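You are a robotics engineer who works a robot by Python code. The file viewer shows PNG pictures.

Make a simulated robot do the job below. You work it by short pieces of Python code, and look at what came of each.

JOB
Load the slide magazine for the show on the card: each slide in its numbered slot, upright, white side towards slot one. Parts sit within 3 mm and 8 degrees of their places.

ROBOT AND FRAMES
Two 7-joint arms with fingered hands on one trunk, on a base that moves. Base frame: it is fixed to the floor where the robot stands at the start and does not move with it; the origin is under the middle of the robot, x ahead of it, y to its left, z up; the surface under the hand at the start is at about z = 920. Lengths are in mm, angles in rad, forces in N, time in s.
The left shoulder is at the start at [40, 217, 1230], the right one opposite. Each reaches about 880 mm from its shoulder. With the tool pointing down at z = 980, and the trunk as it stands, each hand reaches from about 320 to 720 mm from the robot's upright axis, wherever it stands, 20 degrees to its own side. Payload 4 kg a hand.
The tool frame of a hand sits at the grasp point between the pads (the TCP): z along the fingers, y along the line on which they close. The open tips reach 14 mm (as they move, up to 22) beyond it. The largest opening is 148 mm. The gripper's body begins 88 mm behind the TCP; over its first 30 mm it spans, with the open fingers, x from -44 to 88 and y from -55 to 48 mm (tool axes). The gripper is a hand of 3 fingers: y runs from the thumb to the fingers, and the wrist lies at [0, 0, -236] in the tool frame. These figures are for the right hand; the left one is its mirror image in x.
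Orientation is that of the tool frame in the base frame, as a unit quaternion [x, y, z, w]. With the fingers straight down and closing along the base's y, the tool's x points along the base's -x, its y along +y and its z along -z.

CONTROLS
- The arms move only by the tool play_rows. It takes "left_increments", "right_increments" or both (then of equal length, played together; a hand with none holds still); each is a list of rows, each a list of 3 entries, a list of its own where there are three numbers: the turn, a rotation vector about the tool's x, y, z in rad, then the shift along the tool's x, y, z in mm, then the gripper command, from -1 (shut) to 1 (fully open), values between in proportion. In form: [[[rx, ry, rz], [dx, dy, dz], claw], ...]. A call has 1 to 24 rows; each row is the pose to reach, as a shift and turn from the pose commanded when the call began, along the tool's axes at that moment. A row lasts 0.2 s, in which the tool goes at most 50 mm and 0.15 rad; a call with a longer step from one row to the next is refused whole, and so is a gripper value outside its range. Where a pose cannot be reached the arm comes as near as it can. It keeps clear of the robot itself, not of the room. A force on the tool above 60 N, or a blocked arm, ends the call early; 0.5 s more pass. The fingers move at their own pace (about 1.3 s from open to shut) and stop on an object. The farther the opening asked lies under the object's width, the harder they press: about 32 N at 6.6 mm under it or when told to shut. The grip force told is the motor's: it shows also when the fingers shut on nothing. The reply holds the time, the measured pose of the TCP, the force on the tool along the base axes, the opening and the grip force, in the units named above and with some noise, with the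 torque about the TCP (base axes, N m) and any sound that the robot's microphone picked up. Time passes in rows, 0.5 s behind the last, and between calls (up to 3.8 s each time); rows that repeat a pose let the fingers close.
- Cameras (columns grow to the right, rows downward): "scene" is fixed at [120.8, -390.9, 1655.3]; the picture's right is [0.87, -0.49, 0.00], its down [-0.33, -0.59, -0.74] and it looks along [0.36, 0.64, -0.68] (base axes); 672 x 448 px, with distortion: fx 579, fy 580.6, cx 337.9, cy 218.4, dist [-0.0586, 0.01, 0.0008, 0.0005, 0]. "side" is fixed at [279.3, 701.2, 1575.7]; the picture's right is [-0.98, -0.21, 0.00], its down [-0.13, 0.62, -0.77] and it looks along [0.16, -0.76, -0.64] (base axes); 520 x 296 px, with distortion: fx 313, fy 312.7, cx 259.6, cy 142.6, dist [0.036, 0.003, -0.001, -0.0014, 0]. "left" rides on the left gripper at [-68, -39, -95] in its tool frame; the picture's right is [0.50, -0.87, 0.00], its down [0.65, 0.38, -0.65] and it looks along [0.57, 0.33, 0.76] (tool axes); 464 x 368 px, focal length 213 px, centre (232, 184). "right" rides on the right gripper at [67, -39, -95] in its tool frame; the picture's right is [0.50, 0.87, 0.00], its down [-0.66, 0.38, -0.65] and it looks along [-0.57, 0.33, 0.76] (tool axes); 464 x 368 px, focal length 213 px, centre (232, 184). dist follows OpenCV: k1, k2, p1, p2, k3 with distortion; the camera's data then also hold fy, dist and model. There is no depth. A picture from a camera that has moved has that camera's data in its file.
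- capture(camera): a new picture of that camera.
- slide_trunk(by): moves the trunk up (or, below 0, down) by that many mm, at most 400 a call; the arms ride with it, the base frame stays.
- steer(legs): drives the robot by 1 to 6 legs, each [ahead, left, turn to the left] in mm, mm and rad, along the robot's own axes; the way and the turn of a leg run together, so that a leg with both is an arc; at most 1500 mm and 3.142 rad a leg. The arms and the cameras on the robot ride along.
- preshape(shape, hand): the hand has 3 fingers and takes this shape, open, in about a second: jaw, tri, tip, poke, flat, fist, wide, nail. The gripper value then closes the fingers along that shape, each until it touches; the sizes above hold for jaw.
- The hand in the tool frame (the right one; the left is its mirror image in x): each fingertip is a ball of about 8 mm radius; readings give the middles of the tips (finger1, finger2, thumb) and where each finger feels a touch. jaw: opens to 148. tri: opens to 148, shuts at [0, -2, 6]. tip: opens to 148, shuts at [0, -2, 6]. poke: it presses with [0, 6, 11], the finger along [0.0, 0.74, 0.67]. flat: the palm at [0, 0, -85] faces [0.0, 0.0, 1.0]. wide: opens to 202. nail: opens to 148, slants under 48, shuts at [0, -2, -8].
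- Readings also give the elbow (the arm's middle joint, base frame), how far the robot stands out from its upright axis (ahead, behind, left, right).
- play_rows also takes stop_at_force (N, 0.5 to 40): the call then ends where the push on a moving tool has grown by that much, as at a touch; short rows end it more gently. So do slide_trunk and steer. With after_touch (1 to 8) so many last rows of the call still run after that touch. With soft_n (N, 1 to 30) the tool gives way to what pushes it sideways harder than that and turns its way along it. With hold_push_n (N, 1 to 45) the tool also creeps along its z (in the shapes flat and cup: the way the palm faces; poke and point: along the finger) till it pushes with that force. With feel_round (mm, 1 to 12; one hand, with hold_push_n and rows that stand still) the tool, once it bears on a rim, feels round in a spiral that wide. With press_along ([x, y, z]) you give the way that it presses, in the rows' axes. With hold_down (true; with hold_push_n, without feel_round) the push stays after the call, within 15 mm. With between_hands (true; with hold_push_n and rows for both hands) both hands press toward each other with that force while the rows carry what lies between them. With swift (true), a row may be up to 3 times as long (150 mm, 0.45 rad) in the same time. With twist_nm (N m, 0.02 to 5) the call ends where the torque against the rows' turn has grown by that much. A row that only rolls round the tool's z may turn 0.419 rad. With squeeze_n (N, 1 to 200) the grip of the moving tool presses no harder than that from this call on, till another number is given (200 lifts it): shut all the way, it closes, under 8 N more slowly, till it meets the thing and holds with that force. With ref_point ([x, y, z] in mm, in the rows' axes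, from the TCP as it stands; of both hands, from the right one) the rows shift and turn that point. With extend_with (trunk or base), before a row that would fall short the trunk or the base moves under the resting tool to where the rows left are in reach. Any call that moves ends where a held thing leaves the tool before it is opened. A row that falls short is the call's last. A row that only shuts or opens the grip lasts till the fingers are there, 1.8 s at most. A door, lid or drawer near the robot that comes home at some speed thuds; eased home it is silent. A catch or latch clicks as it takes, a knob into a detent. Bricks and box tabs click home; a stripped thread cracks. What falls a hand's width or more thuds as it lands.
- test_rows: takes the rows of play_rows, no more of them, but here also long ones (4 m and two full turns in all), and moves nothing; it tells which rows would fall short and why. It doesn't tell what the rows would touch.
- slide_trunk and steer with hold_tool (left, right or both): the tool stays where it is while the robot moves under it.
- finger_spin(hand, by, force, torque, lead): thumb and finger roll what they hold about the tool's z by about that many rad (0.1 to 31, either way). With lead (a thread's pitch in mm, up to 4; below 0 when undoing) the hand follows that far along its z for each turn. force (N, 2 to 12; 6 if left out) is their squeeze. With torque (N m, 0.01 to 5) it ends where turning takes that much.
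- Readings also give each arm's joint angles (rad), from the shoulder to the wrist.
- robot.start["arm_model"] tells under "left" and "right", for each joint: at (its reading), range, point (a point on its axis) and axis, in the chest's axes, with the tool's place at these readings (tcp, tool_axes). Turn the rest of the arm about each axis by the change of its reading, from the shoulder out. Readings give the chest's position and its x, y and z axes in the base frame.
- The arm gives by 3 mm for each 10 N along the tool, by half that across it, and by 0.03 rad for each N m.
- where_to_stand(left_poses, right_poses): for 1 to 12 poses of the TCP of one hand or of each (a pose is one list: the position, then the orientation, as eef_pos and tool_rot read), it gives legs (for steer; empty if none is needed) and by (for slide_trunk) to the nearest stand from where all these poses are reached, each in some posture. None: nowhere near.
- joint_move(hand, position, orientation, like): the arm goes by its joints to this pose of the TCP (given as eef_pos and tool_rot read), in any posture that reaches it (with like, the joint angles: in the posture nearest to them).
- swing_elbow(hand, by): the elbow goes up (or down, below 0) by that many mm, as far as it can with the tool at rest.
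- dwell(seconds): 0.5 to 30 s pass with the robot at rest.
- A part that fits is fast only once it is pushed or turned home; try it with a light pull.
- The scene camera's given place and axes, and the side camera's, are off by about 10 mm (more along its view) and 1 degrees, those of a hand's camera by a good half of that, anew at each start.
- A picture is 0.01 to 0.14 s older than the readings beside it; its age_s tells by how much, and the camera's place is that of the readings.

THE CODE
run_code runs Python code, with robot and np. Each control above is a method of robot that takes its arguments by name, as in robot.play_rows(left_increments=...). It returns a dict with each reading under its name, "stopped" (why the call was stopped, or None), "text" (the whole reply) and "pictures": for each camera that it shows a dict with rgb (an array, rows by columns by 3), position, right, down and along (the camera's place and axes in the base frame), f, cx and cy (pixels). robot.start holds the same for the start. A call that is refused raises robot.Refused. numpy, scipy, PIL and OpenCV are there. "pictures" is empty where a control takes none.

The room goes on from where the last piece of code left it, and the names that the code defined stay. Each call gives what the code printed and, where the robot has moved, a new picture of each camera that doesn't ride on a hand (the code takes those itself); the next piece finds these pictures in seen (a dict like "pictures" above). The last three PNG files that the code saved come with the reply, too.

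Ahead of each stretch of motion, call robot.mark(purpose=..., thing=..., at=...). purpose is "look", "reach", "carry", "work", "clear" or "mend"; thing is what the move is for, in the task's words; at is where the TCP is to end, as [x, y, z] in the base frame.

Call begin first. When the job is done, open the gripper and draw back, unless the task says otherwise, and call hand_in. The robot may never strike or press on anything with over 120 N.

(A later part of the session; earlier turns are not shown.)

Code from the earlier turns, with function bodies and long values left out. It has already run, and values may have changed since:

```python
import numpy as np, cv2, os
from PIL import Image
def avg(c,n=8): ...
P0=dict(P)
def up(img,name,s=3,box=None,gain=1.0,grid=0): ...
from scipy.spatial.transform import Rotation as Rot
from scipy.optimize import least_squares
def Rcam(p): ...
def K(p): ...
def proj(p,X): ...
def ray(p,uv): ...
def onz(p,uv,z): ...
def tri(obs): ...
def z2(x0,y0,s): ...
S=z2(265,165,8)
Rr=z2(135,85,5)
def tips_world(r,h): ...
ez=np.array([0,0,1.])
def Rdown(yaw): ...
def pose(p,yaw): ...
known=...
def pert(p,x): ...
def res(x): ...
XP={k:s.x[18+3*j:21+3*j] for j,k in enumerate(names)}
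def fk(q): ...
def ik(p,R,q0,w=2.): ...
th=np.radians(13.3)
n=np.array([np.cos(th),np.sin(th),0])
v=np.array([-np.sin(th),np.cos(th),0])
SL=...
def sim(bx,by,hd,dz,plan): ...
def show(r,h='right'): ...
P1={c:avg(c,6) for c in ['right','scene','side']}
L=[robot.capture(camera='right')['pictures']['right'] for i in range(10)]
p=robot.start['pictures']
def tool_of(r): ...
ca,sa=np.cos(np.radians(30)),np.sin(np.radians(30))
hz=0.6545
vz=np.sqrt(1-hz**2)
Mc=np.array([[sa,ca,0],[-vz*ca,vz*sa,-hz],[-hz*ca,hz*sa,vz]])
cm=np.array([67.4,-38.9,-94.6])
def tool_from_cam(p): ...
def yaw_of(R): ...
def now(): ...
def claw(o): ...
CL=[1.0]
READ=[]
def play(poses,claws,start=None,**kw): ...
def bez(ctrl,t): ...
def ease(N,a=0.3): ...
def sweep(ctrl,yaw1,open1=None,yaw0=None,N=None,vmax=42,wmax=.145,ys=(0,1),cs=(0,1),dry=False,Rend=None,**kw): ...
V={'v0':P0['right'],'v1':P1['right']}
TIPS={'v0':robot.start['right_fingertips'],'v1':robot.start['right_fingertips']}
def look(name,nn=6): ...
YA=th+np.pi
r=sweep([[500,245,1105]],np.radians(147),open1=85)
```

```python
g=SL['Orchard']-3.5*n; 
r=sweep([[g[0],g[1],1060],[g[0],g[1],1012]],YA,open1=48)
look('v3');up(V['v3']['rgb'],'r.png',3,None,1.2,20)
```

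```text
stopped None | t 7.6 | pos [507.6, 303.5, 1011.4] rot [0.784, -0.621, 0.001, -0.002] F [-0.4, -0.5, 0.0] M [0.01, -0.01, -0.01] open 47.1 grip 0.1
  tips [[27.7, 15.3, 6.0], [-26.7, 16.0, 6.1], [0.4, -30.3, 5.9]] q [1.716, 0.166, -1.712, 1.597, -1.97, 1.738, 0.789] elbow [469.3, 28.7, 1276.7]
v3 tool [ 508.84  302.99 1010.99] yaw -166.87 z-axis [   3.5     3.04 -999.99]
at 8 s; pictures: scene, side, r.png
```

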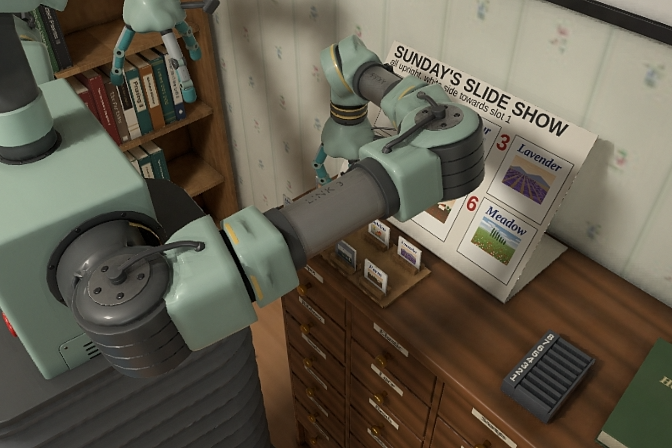

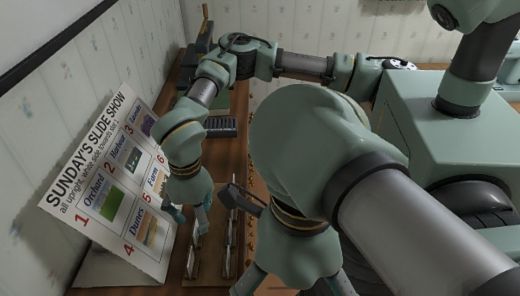

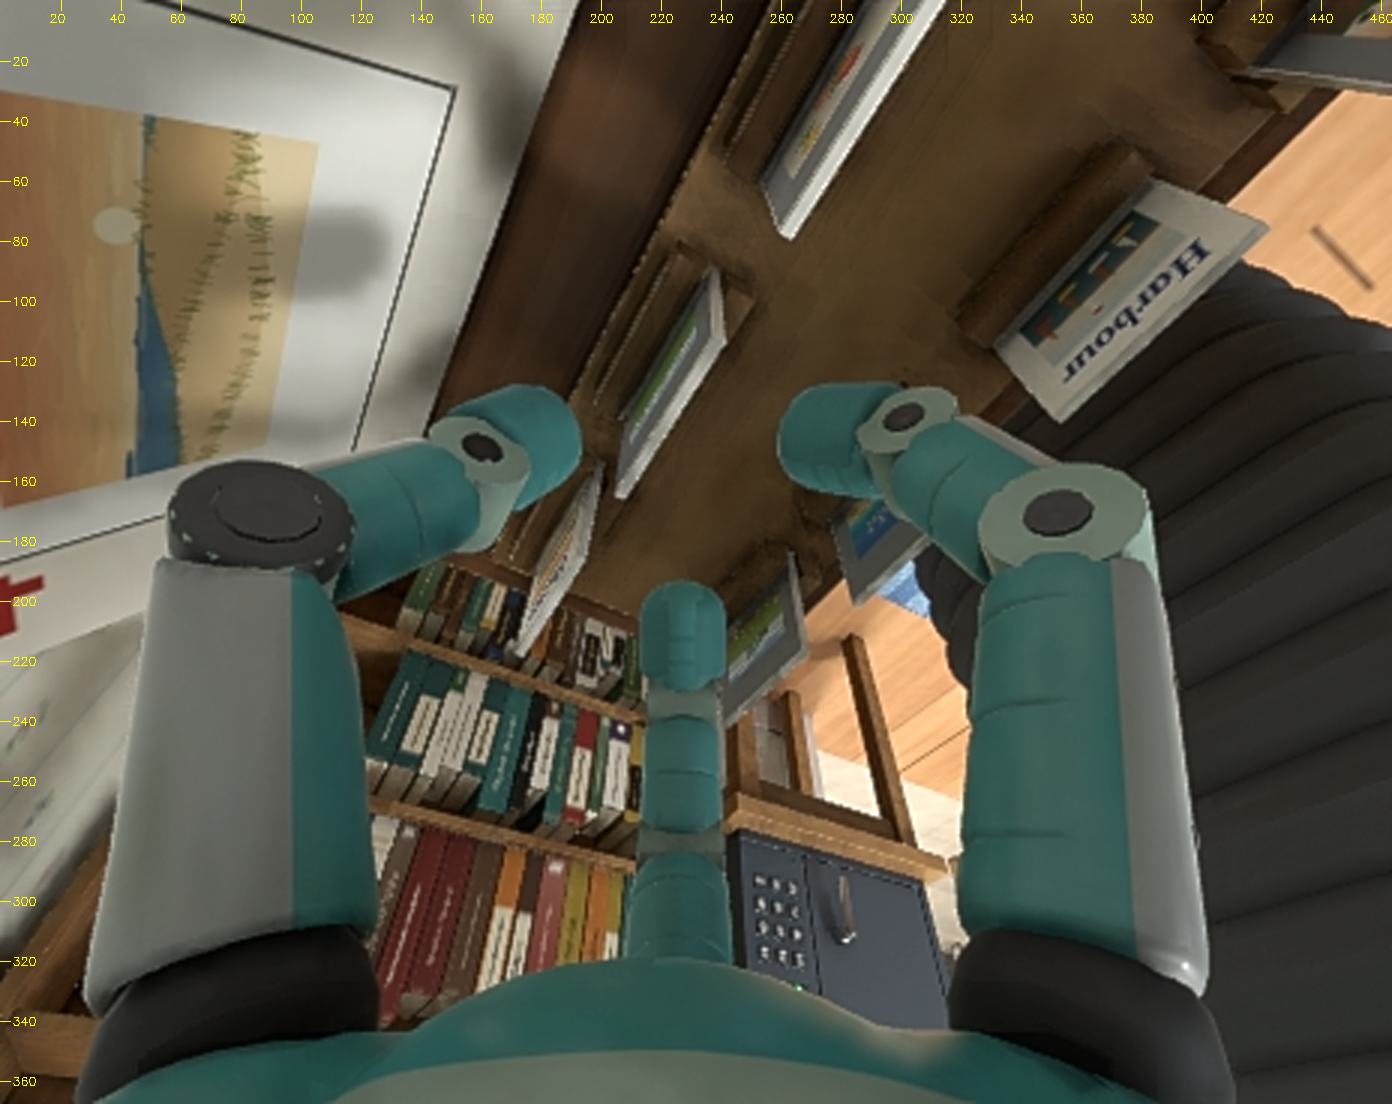

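```python
up(V['v3']['rgb'],'a.png',8,(135,55,325,250),1.3,10)
up(V['v3']['rgb'],'b.png',8,(300,0,464,160),1.3,10)
up(V['v2']['rgb'],'c.png',6,(100,10,360,250),1.3,10)
```

```text
at 8 s; pictures: a.png, b.png, c.png
```

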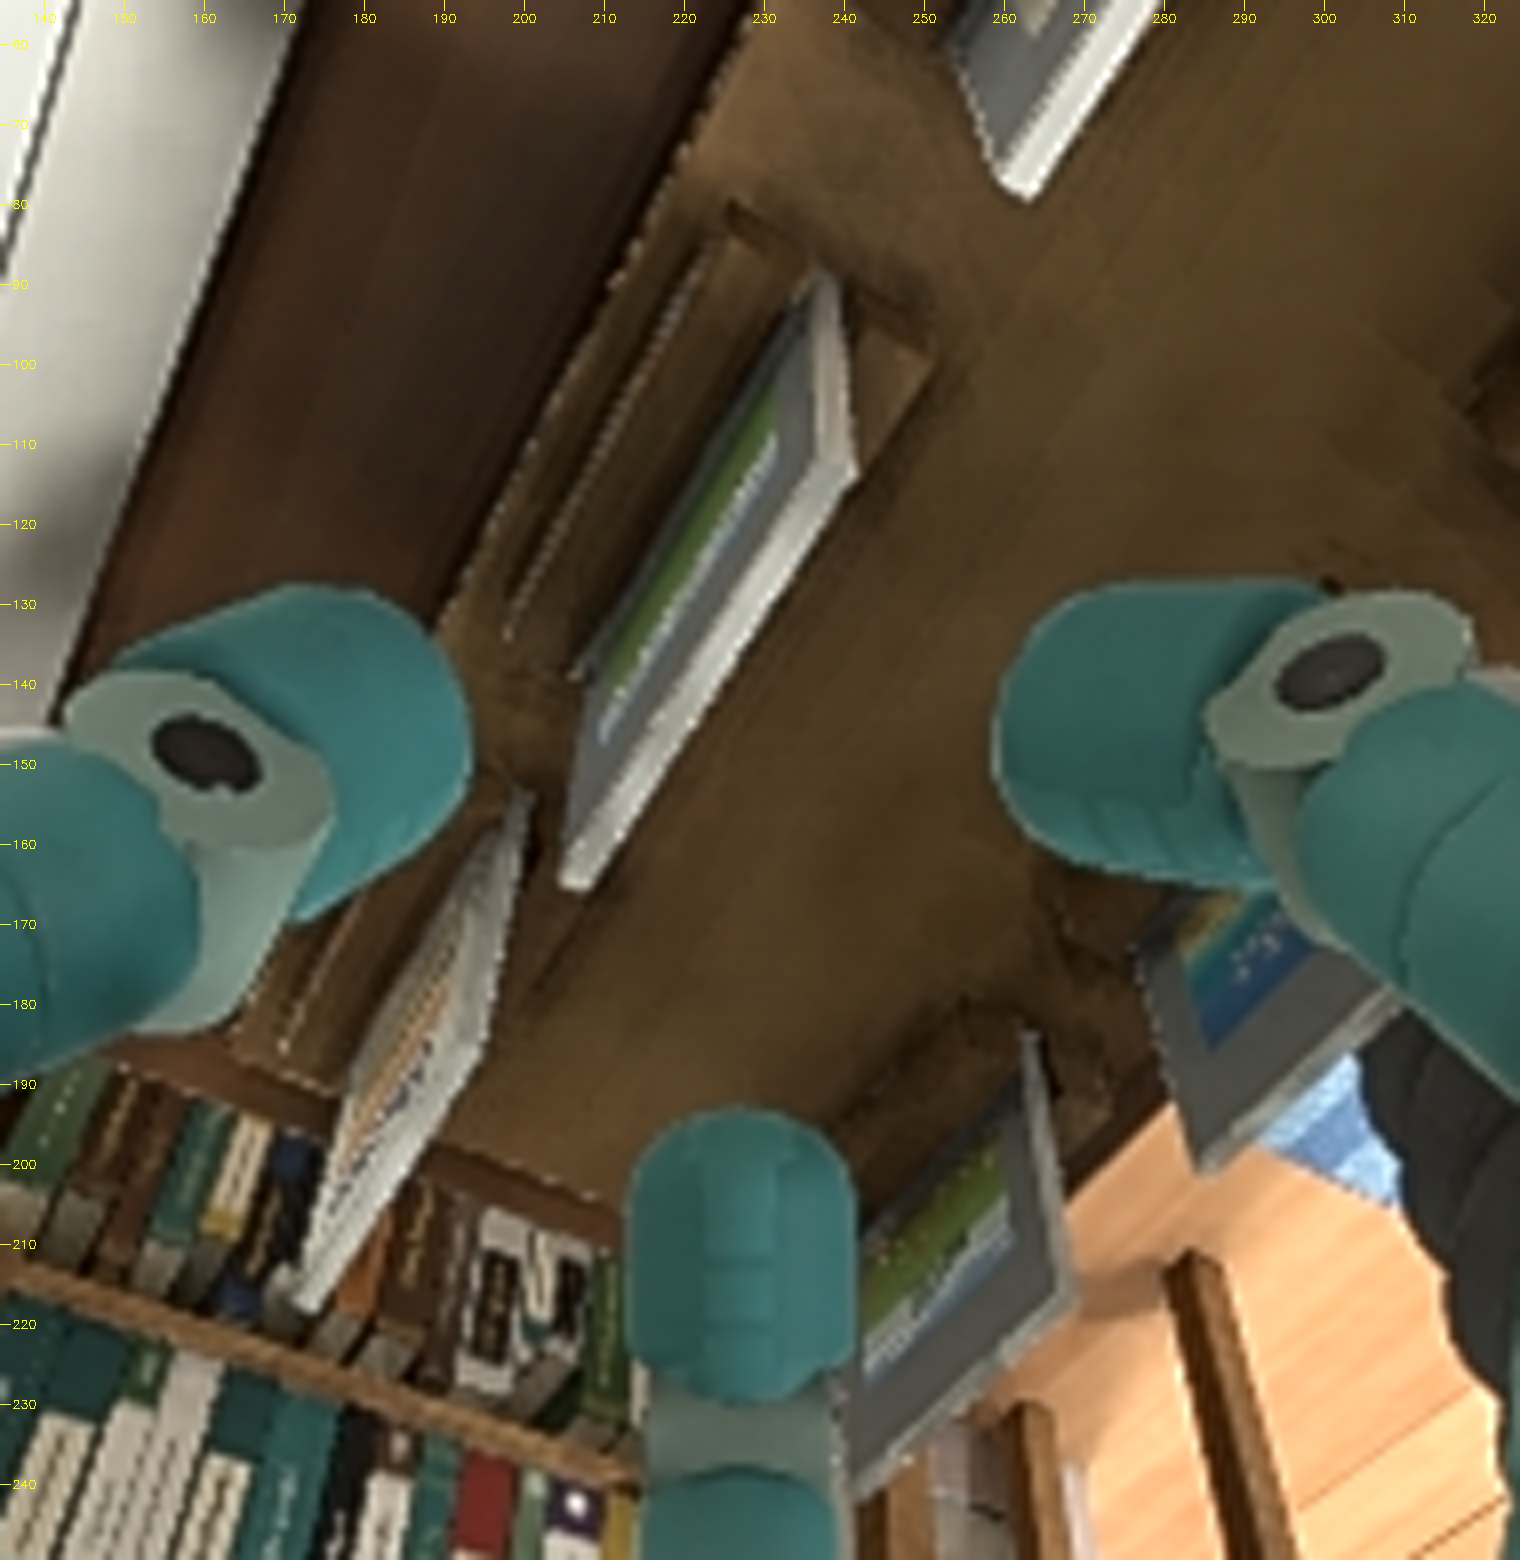

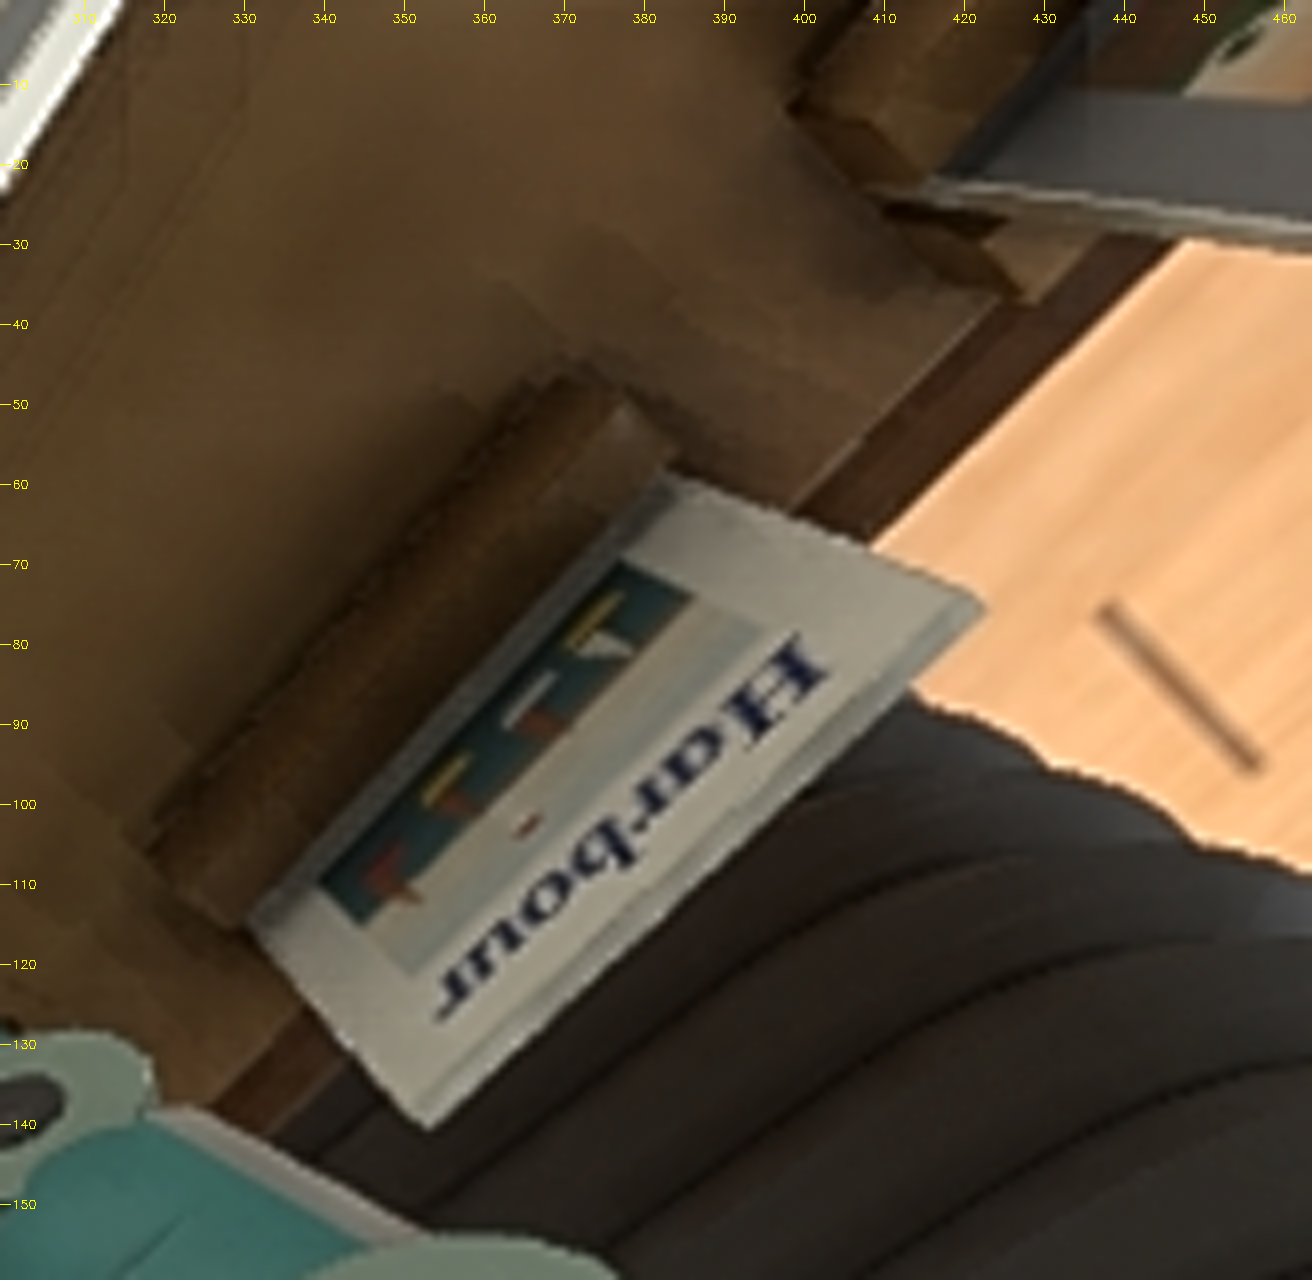

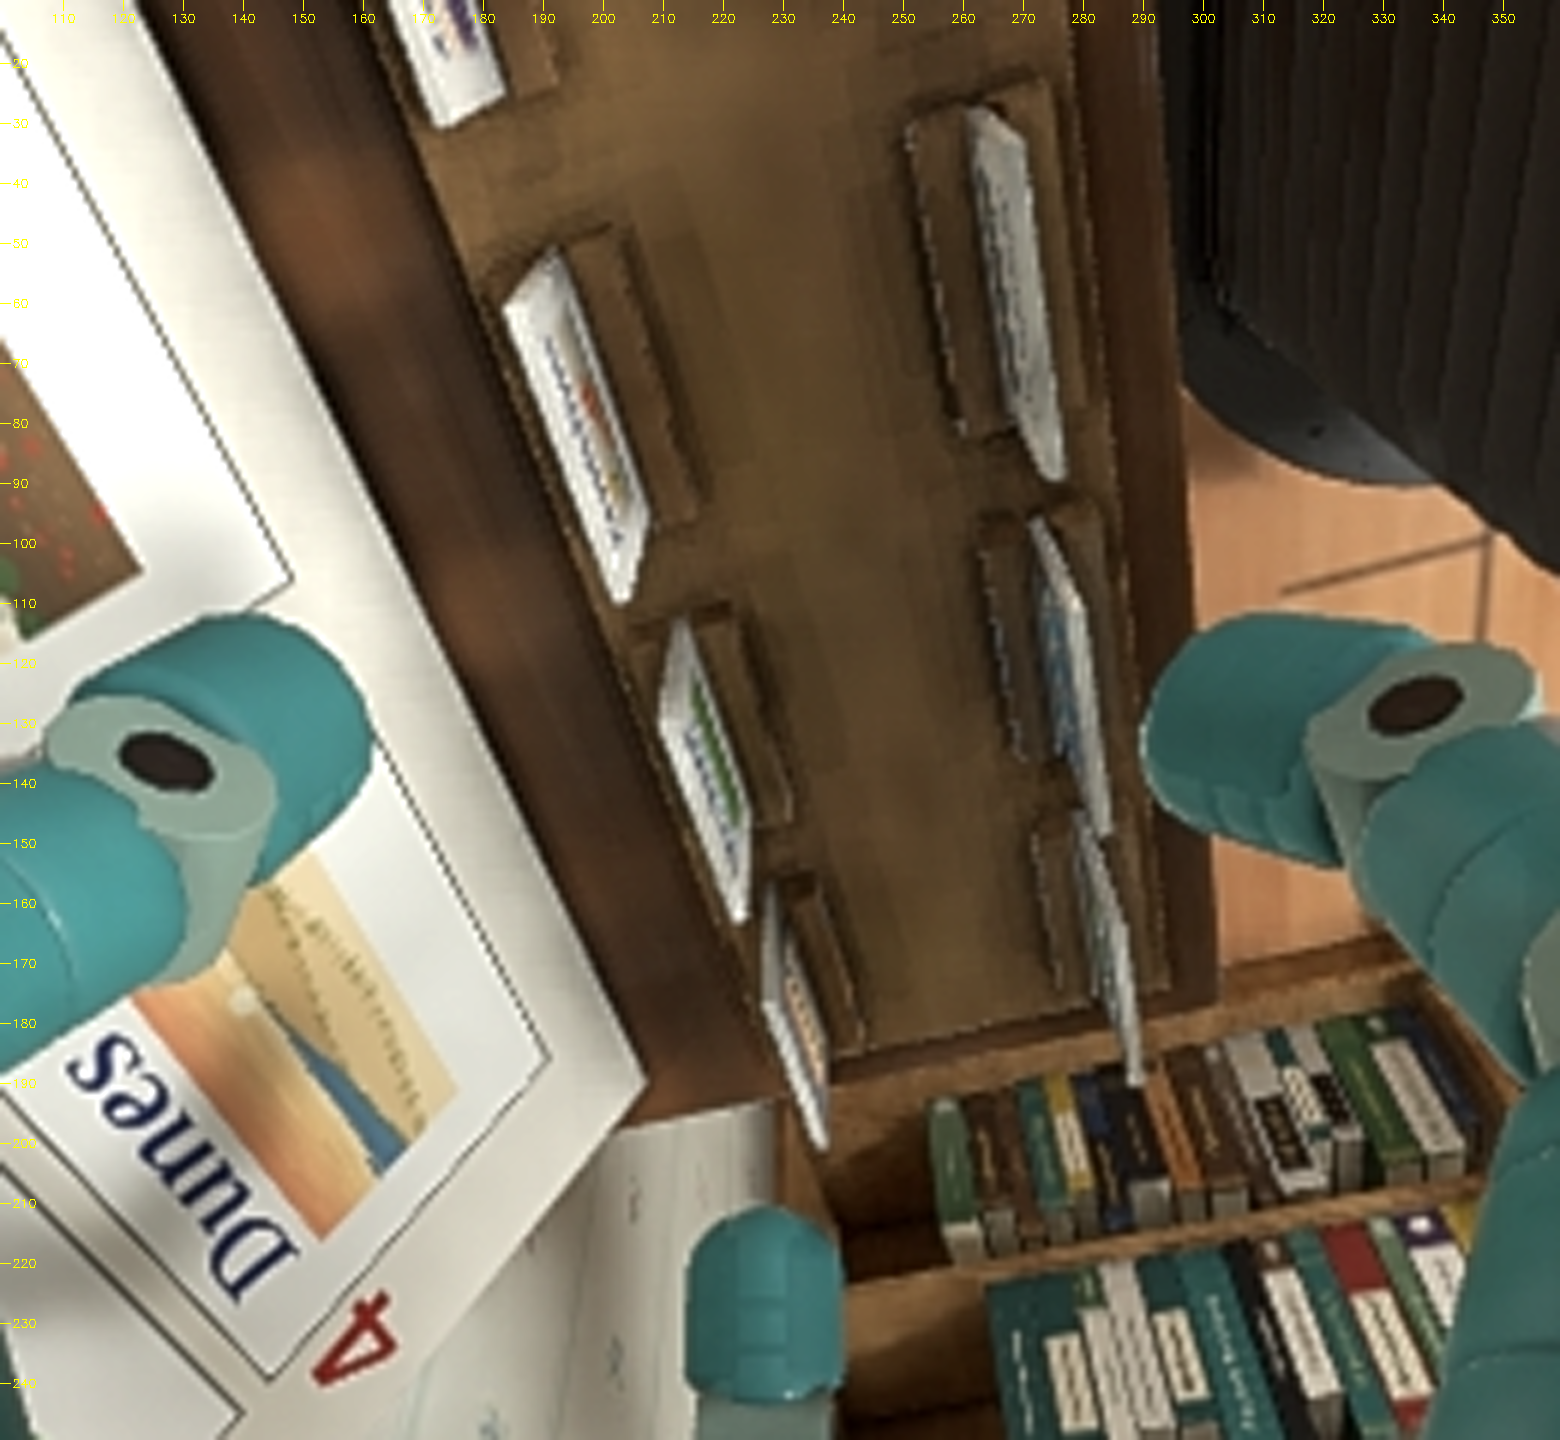

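```python
from scipy import ndimage as ndi
cO=XP['card_bl'].copy();ca_=XP['card_br']-cO;ca_/=np.linalg.norm(ca_);cb_=np.array([691.78,451.85,1176.32])-cO;cb_-=ca_*(cb_@ca_);cb_/=np.linalg.norm(cb_)
mount=np.r_[0,0,0,0,0,0.]
def hcam(p,m=None):
    m=mount if m is None else m
    pt,Rt=tool_from_cam(p);Rc=Mc@Rot.from_rotvec(m[3:6]).as_matrix().T@Rt.T
    q=dict(p);q['position']=pt+Rt@(cm+m[:3]);q['right'],q['down'],q['along']=Rc;return q
def rect(cam,O,a,b,W,H,res):
    gx,gy=np.meshgrid(np.arange(int(W/res))*res,np.arange(int(H/res))*res)
    X=O+gx.reshape(-1,1)*a+gy.reshape(-1,1)*b;uv=proj(cam,X).astype(np.float32);front=((X-cam['position'])@cam['along']>10)
    uv[~front]=-10
    return cv2.remap(cam['rgb'],uv[:,0].reshape(gx.shape),uv[:,1].reshape(gx.shape),cv2.INTER_CUBIC,borderValue=0)
s_=np.r_[-4.42,3.94,4.07]
# fingertip outlines
def teal(img):
    f=img.astype(float);return (f[...,1]+f[...,2]-2*f[...,0])/(f.sum(2)+30)
A8=z2(135,55,8);C6=z2(100,10,6)
out={('v3',2):[A8(*a) for a in [(300,584),(350,588),(400,605),(440,645),(465,700),(473,750),(462,790),(430,830)]],
('v3',0):[A8(*a) for a in [(1110,582),(1060,598),(1022,640),(1000,690),(992,745),(1005,795),(1040,838),(1085,863)]],
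('v3',1):[A8(*a) for a in [(626,1215),(636,1170),(662,1135),(700,1113),(742,1106),(790,1118),(828,1148),(851,1190),(858,1225)]],
('v2',2):[C6(*a) for a in [(205,620),(250,613),(300,626),(340,660),(366,700),(373,745),(355,785)]],
('v2',0):[C6(*a) for a in [(1270,614),(1220,624),(1178,655),(1150,697),(1141,745),(1155,785),(1195,822)]],
('v2',1):[C6(*a) for a in [(687,1285),(697,1248),(722,1220),(765,1206),(808,1220),(835,1252),(843,1290)]]}
F3=z2(0,0,3)
out[('v1',2)]=[F3(*a) for a in [(122,310),(135,275),(170,250),(220,241),(265,255),(298,285),(308,320)]]
out[('v1',0)]=[F3(*a) for a in [(1044,315),(1055,285),(1085,260),(1130,247),(1175,256),(1208,285),(1221,320)]]
out[('v1',1)]=[F3(*a) for a in [(649,738),(660,714),(684,705),(707,714),(718,738)]]
def tipres(m,rad):
    Rc=Mc@Rot.from_rotvec(m[3:6]).as_matrix().T;c=cm+m[:3];r=[]
    for (vn,i),uvs in out.items():
        T=np.array(TIPS[vn][i]);T[2]=6
        for u_,w_ in uvs:
            d=Rc.T@np.array([(u_-232)/213.2,(w_-184)/213.2,1]);d/=np.linalg.norm(d)
            r.append(np.linalg.norm(np.cross(T-c,d))-rad)
    return np.array(r)
s=least_squares(lambda x:np.r_[tipres(x[:6],x[6])/.4,x[:3]/4,x[3:6]/.008],np.r_[np.zeros(6),9]);print(s.x[:3],np.degrees(s.x[3:6]),s.x[6],tipres(s.x[:6],s.x[6]))
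mount=s.x[:6].copy()
ims=[rect(hcam(V[k]),cO+300*cb_,ca_,-cb_,420,300,.75) for k in ['v0','v1','v2','v3']]
Image.fromarray(np.vstack([np.hstack(ims[:2]),np.hstack(ims[2:])])).save('a.png')
```

```text
[ 2.49  4.43 -0.28] [ 0.41 -0.74 -0.05] 9.669048652418116 [ 1.14  0.7   0.46 -0.26 -0.93 -0.99 -1.2  -1.52  0.7   0.62 -0.17 -0.79 -0.94 -1.01 -1.07 -0.93  0.23  0.06 -0.2  -0.49 -0.59 -0.57 -0.35  0.05  0.54 -0.16
 -0.05 -0.03 -0.31 -0.17 -0.14 -0.65 -0.18  0.08  0.12  0.32  0.49  0.18 -0.35 -0.37 -0.56 -0.54 -0.27 -0.06  0.25  0.58  2.47  0.34 -1.38 -0.95  0.39  1.74
  2.27  1.58  1.13 -0.17 -1.37 -1.43  0.26  2.66  0.41  0.69  0.47  0.32 -0.08]
at 8 s; pictures: a.png
```

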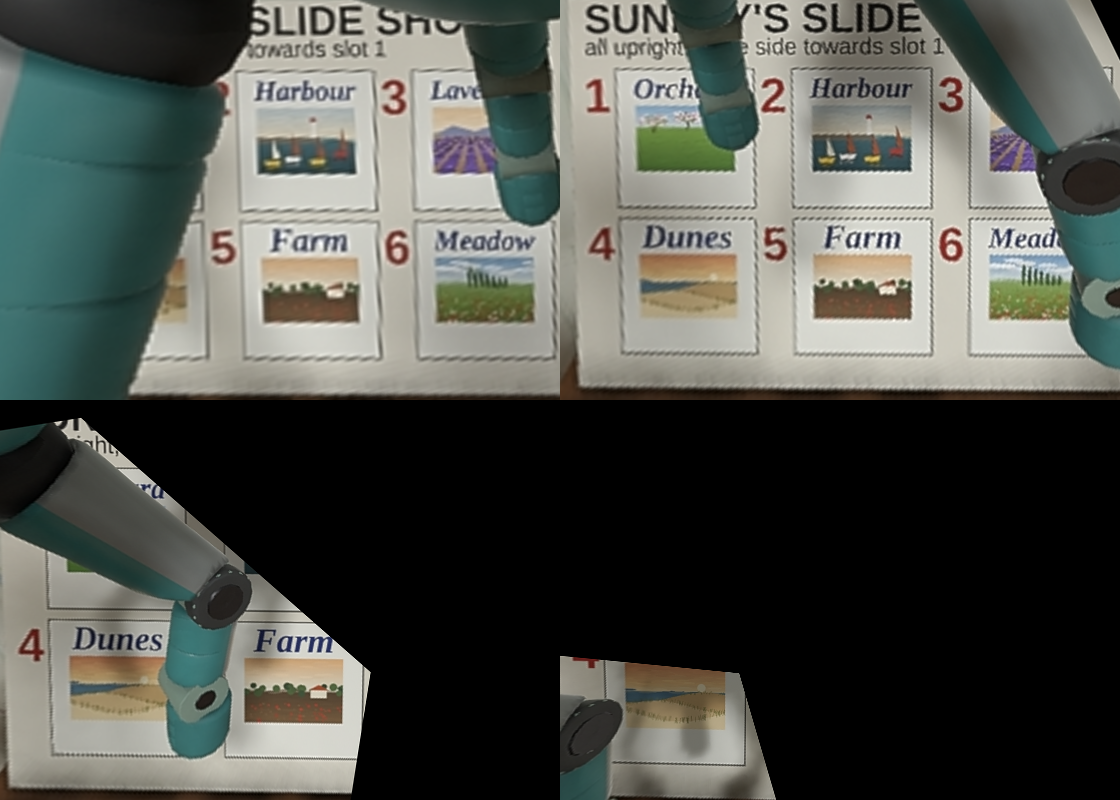

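```python
def gray(im):
    g=cv2.cvtColor(im,cv2.COLOR_RGB2GRAY).astype(np.float32);return g
def prep(im,sig):
    g=np.log(gray(im)+15);return cv2.GaussianBlur(g,(0,0),sig)-cv2.GaussianBlur(g,(0,0),8)
def match(A,B,x,y,h=18,sr=14):
    if min(x,y)<h+sr or x>=A.shape[1]-h-sr or y>=A.shape[0]-h-sr: return None
    t=A[y-h:y+h+1,x-h:x+h+1];S_=cv2.matchTemplate(B[y-h-sr:y+h+sr+1,x-h-sr:x+h+sr+1],t,cv2.TM_CCOEFF_NORMED)
    j,i=np.unravel_index(S_.argmax(),S_.shape)
    if not(0<i<2*sr and 0<j<2*sr): return None
    dx=.5*(S_[j,i-1]-S_[j,i+1])/(S_[j,i-1]-2*S_[j,i]+S_[j,i+1]);dy=.5*(S_[j-1,i]-S_[j+1,i])/(S_[j-1,i]-2*S_[j,i]+S_[j+1,i])
    return x+i-sr+dx,y+j-sr+dy,S_[j,i]
FIX={'s0':P0['scene'],'s3':seen['scene'],'d0':P0['side']}
fixp={'s':np.r_[-0.11,-0.18,3.01,np.radians([.37,.48,1.39])],'d':np.r_[-3.57,2.24,.8,np.radians([-.59,.1,.24])]}
def cam(k,m=None,fp=None):
    return hcam(V[k],m) if k in V else pert(FIX[k],(fp or fixp)[k[0]])
def card_obs(keys,ref='v1',thr=.88):
    O=cO+320*cb_-20*ca_;res_=.75
    I={k:rect(cam(k),O,ca_,-cb_,460,340,res_) for k in keys}
    G={k:prep(I[k],1.8) for k in keys};cs=cv2.goodFeaturesToTrack(G[ref],250,.03,14,blockSize=15)[:,0].astype(int)
    T=[]
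    for x,y in cs:
        o=[(ref,proj(cam(ref),O+x*res_*ca_-y*res_*cb_)[0])]
        for k in keys:
            if k==ref: continue
            m=match(G[ref],G[k],x,y)
            if m and m[2]>thr: o.append((k,proj(cam(k),O+m[0]*res_*ca_-m[1]*res_*cb_)[0]))
        if len(o)>=2: T.append(((x*res_-20,320-y*res_),o))
    return T
CT=card_obs(['v0','v1','v2','v3','s0','s3'])
print(len(CT),{k:sum(any(a==k for a,b in o) for _,o in CT) for k in ['v0','v1','v2','v3','s0','s3']})
R7=z2(165,0,7);B8=z2(300,0,8)
# middle of the slide's top edge ends (r = right end, l = left end)
SO={'Orchard':{'r':[('v3',A8(838,466)),('v2',C6(667,716)),('v1',R7(683,925)),('s0',S(764,337))],'l':[('v3',A8(576,886)),('v2',C6(738,921)),('v1',R7(857,1000)),('s0',S(616,236))]},
'Dahlia':{'r':[('v2',C6(511,307)),('v1',R7(402,797)),('s0',S(996,509))],'l':[('v3',A8(1012,190)),('v2',C6(621,600)),('v1',R7(599,882)),('s0',S(838,397)),('v0',Rr(1073,572))]},
'Dunes':{'r':[('v3',A8(470,1048)),('s0',S(547,182))],'l':[('v3',A8(305,1308)),('v2',C6(820,1148)),('v1',R7(1086,1098)),('s0',S(414,101))]},
'Harbour':{'r':[('v3',B8(977,598)),('v2',C6(1013,143)),('v1',R7(568,440)),('s0',S(725,683))],'l':[('v3',B8(421,1121)),('v2',C6(1054,479)),('v1',R7(789,555)),('s0',S(567,565))]},
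'Bay':{'l':[('v3',A8(1205,1172)),('v2',C6(1103,834)),('v1',R7(1072,709)),('s0',S(347,391))],'r':[('s0',S(495,500))]},
'Meadow':{'r':[('v3',A8(1066,1297)),('s0',S(283,335))],'l':[('v2',C6(1135,1084)),('s0',S(150,240))]},
'Lavender':{'r':[('v1',R7(86,650)),('s0',z2(340,215,10)(818,362)),('v0',Rr(822,517))],'l':[('v2',C6(437,126)),('v1',R7(305,751)),('v0',Rr(925,536)),('s0',z2(340,215,10)(595,208))]},
'Farm':{'r':[('v1',R7(210,237)),('s0',S(978,878)),('v0',Rr(920,356))],'l':[('v1',R7(461,380)),('s0',S(808,751)),('v0',Rr(1043,386))]}}
SN=list(SO)
sl0={k:np.r_[SL[k][:2],th] for k in SL};sl0['Dahlia']=np.r_[(XP['dahl_tr']+25*v)[:2],th];sl0['Bay']=np.r_[(XP['bay_tr']+25*v)[:2],th]
from scipy.sparse import lil_matrix
def BA(CT,tipw=1.5,extra=None):
    keys=sorted({k for _,o in CT for k,_ in o}|{k for s_ in SO.values() for e in s_.values() for k,_ in e})
    byk={k:([j for j,(_,o) in enumerate(CT) for a,b in o if a==k],np.array([b for _,o in CT for a,b in o if a==k])) for k in keys}
    def unpack(x): return x[:6],{'s':x[6:12],'d':fixp['d']},x[12:15],x[15],x[16],x[17],x[18:42].reshape(8,3),x[42:].reshape(-1,2)
    cn=np.cross(ca_,cb_)
    def f(x):
        m,fp,pl,rad,zt,w,sl,ab=unpack(x);C={k:cam(k,m,fp) for k in keys}
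        X=cO+ab[:,:1]*ca_+ab[:,1:]*cb_+(pl[0]+pl[1]*(ab[:,:1]-200)/200+pl[2]*(ab[:,1:]-150)/150)*cn
        r=[m[:3]/4,m[3:]/.008,fp['s'][:3]/8,fp['s'][3:]/.015,tipres(m,rad)/tipw/2,[(w-50)/.5]]
        for k in keys:
            if len(byk[k][0]): r.append((proj(C[k],X[byk[k][0]])-byk[k][1]).ravel()/.3)
        for j,k in enumerate(SN):
            vv=np.array([-np.sin(sl[j,2]),np.cos(sl[j,2]),0]);c=np.r_[sl[j,:2],zt];r.append([(sl[j,2]-sl[:,2].mean())/.005])
            for e,sg in(('r',-1),('l',1)):
                for kk,uv in SO[k][e]: r.append((proj(C[kk],c+sg*w/2*vv)[0]-uv)/.45)
        for c,X_,uv in known:
            if c=='scene': r.append((proj(C['s0'],X_)[0]-uv)/1.)
        return np.concatenate(r)
    x0=np.r_[mount,fixp['s'],0,0,0,9.5,974.7,50,np.concatenate([sl0[k] for k in SN]),np.array([a for a,_ in CT]).ravel()]
    s=least_squares(f,x0,loss='soft_l1',x_scale='jac',max_nfev=25)
    m,fp,pl,rad,zt,w,sl,ab=unpack(s.x);sg=np.sqrt(np.diag(np.linalg.pinv(s.jac.T@s.jac)))
    print('rms',np.sqrt(np.mean(s.fun**2)),'mount',m[:3],np.degrees(m[3:]),'+-',sg[:3],np.degrees(sg[3:6]),'scene',fp['s'][:3],np.degrees(fp['s'][3:]),'plane',pl,'rad',rad,'ztop',zt,'w',w)
    for j,k in enumerate(SN): print(k,sl[j,:2],round(np.degrees(sl[j,2]),2),'uv',np.array([sl[j,:2]@n[:2],sl[j,:2]@v[:2]]))
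    return m,fp,pl,zt,{k:sl[j] for j,k in enumerate(SN)}
import time;t0=time.time();m,fp,pl,zt,slp=BA(CT);print(time.time()-t0)
```

```text
88 {'v0': 58, 'v1': 88, 'v2': 21, 'v3': 0, 's0': 36, 's3': 40}
rms 0.5587686569068112 mount [ 5.52  1.03 -3.96] [-0.26  0.02 -0.36] +- [0.53 0.32 1.11] [0.04 0.11 0.05] scene [-2.9  -1.86  5.4 ] [0.31 0.38 1.14] plane [3.06 0.19 4.3 ] rad 10.631300222713142 ztop 974.114686602277 w 49.335831743211486
Orchard [514.29 301.78] 13.17 uv [569.92 175.37]
Dahlia [530.71 230.33] 13.15 uv [569.47 102.07]
Dunes [498.18 373.59] 13.12 uv [570.76 248.97]
Harbour [453.32 212.6 ] 13.23 uv [490.07 102.61]
Bay [436.81 284.36] 13.24 uv [490.51 176.24]
Meadow [421.17 356.29] 13.21 uv [491.84 249.85]
Lavender [547.71 158.9 ] 13.2 uv [569.58  28.63]
Farm [469.84 141.06] 13.2 uv [489.69  29.19]
29.092445135116577
at 8 s; pictures: none, as the robot has not moved
```

```python
out[('v3',2)]+=[A8(*a) for a in [(130,650),(200,617),(380,870),(320,910)]]
out[('v3',0)]+=[A8(*a) for a in [(1200,579),(1280,579),(1160,879),(1230,887)]]
out[('v3',1)]+=[A8(*a) for a in [(625,1280),(859,1280)]]
out[('v2',2)]+=[C6(*a) for a in [(100,675),(150,645),(315,830),(280,865)]]
out[('v2',0)]+=[C6(*a) for a in [(1340,619),(1390,623),(1250,845),(1310,861)]]
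out[('v2',1)]+=[C6(*a) for a in [(686,1340),(844,1340)]]
def tipres2(m,y):
    rho,fil,Lz=y[:3];tilt={'v1':y[3],'v2':y[4],'v3':y[5]}
    Rc=Mc@Rot.from_rotvec(m[3:6]).as_matrix().T;c=cm+m[:3];r=[];tt=np.linspace(-16,16,65)
    for (vn,i),uvs in out.items():
        T=np.array(TIPS[vn][i],float);T[2]=6;e=np.r_[T[:2],0]/np.linalg.norm(T[:2]);a=ez*np.cos(tilt[vn])-e*np.sin(tilt[vn])
        uv=np.array(uvs);d=np.c_[(uv[:,0]-232)/213.2,(uv[:,1]-184)/213.2,np.ones(len(uv))]@Rc;d/=np.linalg.norm(d,axis=1)[:,None]
        Q=c+d[:,None,:]*((d@(T-c))[:,None]+tt)[:,:,None]-T
        h=Q@a;rr=np.linalg.norm(Q-h[...,None]*a,axis=2);q1=rr-(rho-fil);q2=h-(Lz-fil)
        sd_=np.hypot(np.maximum(q1,0),np.maximum(q2,0))+np.minimum(np.maximum(q1,q2),0)-fil
        r.append(sd_.min(1))
    return np.concatenate(r)
for nm_,fixrot in [('free',None),('BA rot',m[3:])]:
    s=least_squares(lambda x:np.r_[tipres2(x[:6],x[6:])/.3,x[:3]/4,(x[3:6]/.008 if fixrot is None else (x[3:6]-fixrot)/.001),(x[8]-8)/.7],np.r_[m,9.5,4,8,0,.2,.3])
    sg=np.sqrt(np.diag(np.linalg.pinv(s.jac.T@s.jac)))
    print(nm_,s.x[:3],np.degrees(s.x[3:6]),s.x[6:9],np.degrees(s.x[9:]),'rms',tipres2(s.x[:6],s.x[6:]).std(),'+-',sg[:3])
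    p_,R_=tool_from_cam(V['v3']);c=hcam(V['v3'],s.x[:6])
    a_,b_=ray(c,A8(838,466)),ray(c,A8(576,886))
    for z_ in [973,974.5,976]:
        A_,B_=onz(c,A8(838,466),z_),onz(c,A8(576,886),z_);print('  ',z_,np.linalg.norm(A_-B_),(A_+B_)/2,(A_+B_)/2@n,(A_+B_)/2@v)
tipy=s.x[6:].copy()
```

```text
free [ 1.77  1.81 -5.06] [-0.51  0.18 -0.16] [9.8  9.99 7.23] [-11.43  21.    34.6 ] rms 0.5769935347575178 +- [0.33 0.43 0.36]
   973 49.53867504071622 [511.74 305.66 973.  ] 568.3274795220915 179.73953636676066
   974.5 48.99883494512398 [512.26 304.99 974.5 ] 568.687515910916 178.96118774063333
   976 48.458994849531706 [512.79 304.31 976.  ] 569.0475522997405 178.18283911450598
BA rot [ 1.94  2.09 -4.99] [-0.32  0.05 -0.22] [9.79 9.93 7.23] [-11.5   20.99  34.66] rms 0.5839075548315771 +- [0.16 0.15 0.31]
   973 49.58461339084598 [511.82 305.77 973.  ] 568.4335983103531 179.82899134937352
   974.5 49.04397803600888 [512.34 305.1  974.5 ] 568.7895956087272 179.04738558238597
   976 48.50334268117179 [512.87 304.42 976.  ] 569.1455929071013 178.2657798153984
at 8 s; pictures: none, as the robot has not moved
```

```python
mount=m.copy();fixp['s']=fp['s'].copy()
cn=np.cross(ca_,cb_)
P3=lambda a,b: cO+a*ca_+b*cb_+(pl[0]+pl[1]*(a-200)/200+pl[2]*(b-150)/150)*cn
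o_,a_,b_=P3(0,0),P3(400,0),P3(0,300);cO=o_;ca_=(a_-o_)/np.linalg.norm(a_-o_);cb_=b_-o_;cb_-=ca_*(cb_@ca_);cb_/=np.linalg.norm(cb_);cn=np.cross(ca_,cb_)
CT=card_obs(['v0','v1','v2','v3','s0','s3'],thr=.85)
CT2=card_obs(['v2','v3','v1','s0'],ref='v2',thr=.8)
print({k:sum(any(a==k for a,b in o) for _,o in CT+CT2) for k in ['v0','v1','v2','v3','s0','s3']})
ims=[rect(cam(k),cO+130*cb_,ca_,-cb_,280,135,.4) for k in ['v1','v2','v3','s0']]
Image.fromarray(np.vstack([np.hstack(ims[:2]),np.hstack(ims[2:])])).save('a.png')
up(V['v3']['rgb'],'b.png',8,(0,10,170,195),1.,10)
```

```text
{'v0': 62, 'v1': 126, 'v2': 45, 'v3': 0, 's0': 77, 's3': 49}
at 8 s; pictures: a.png, b.png
```

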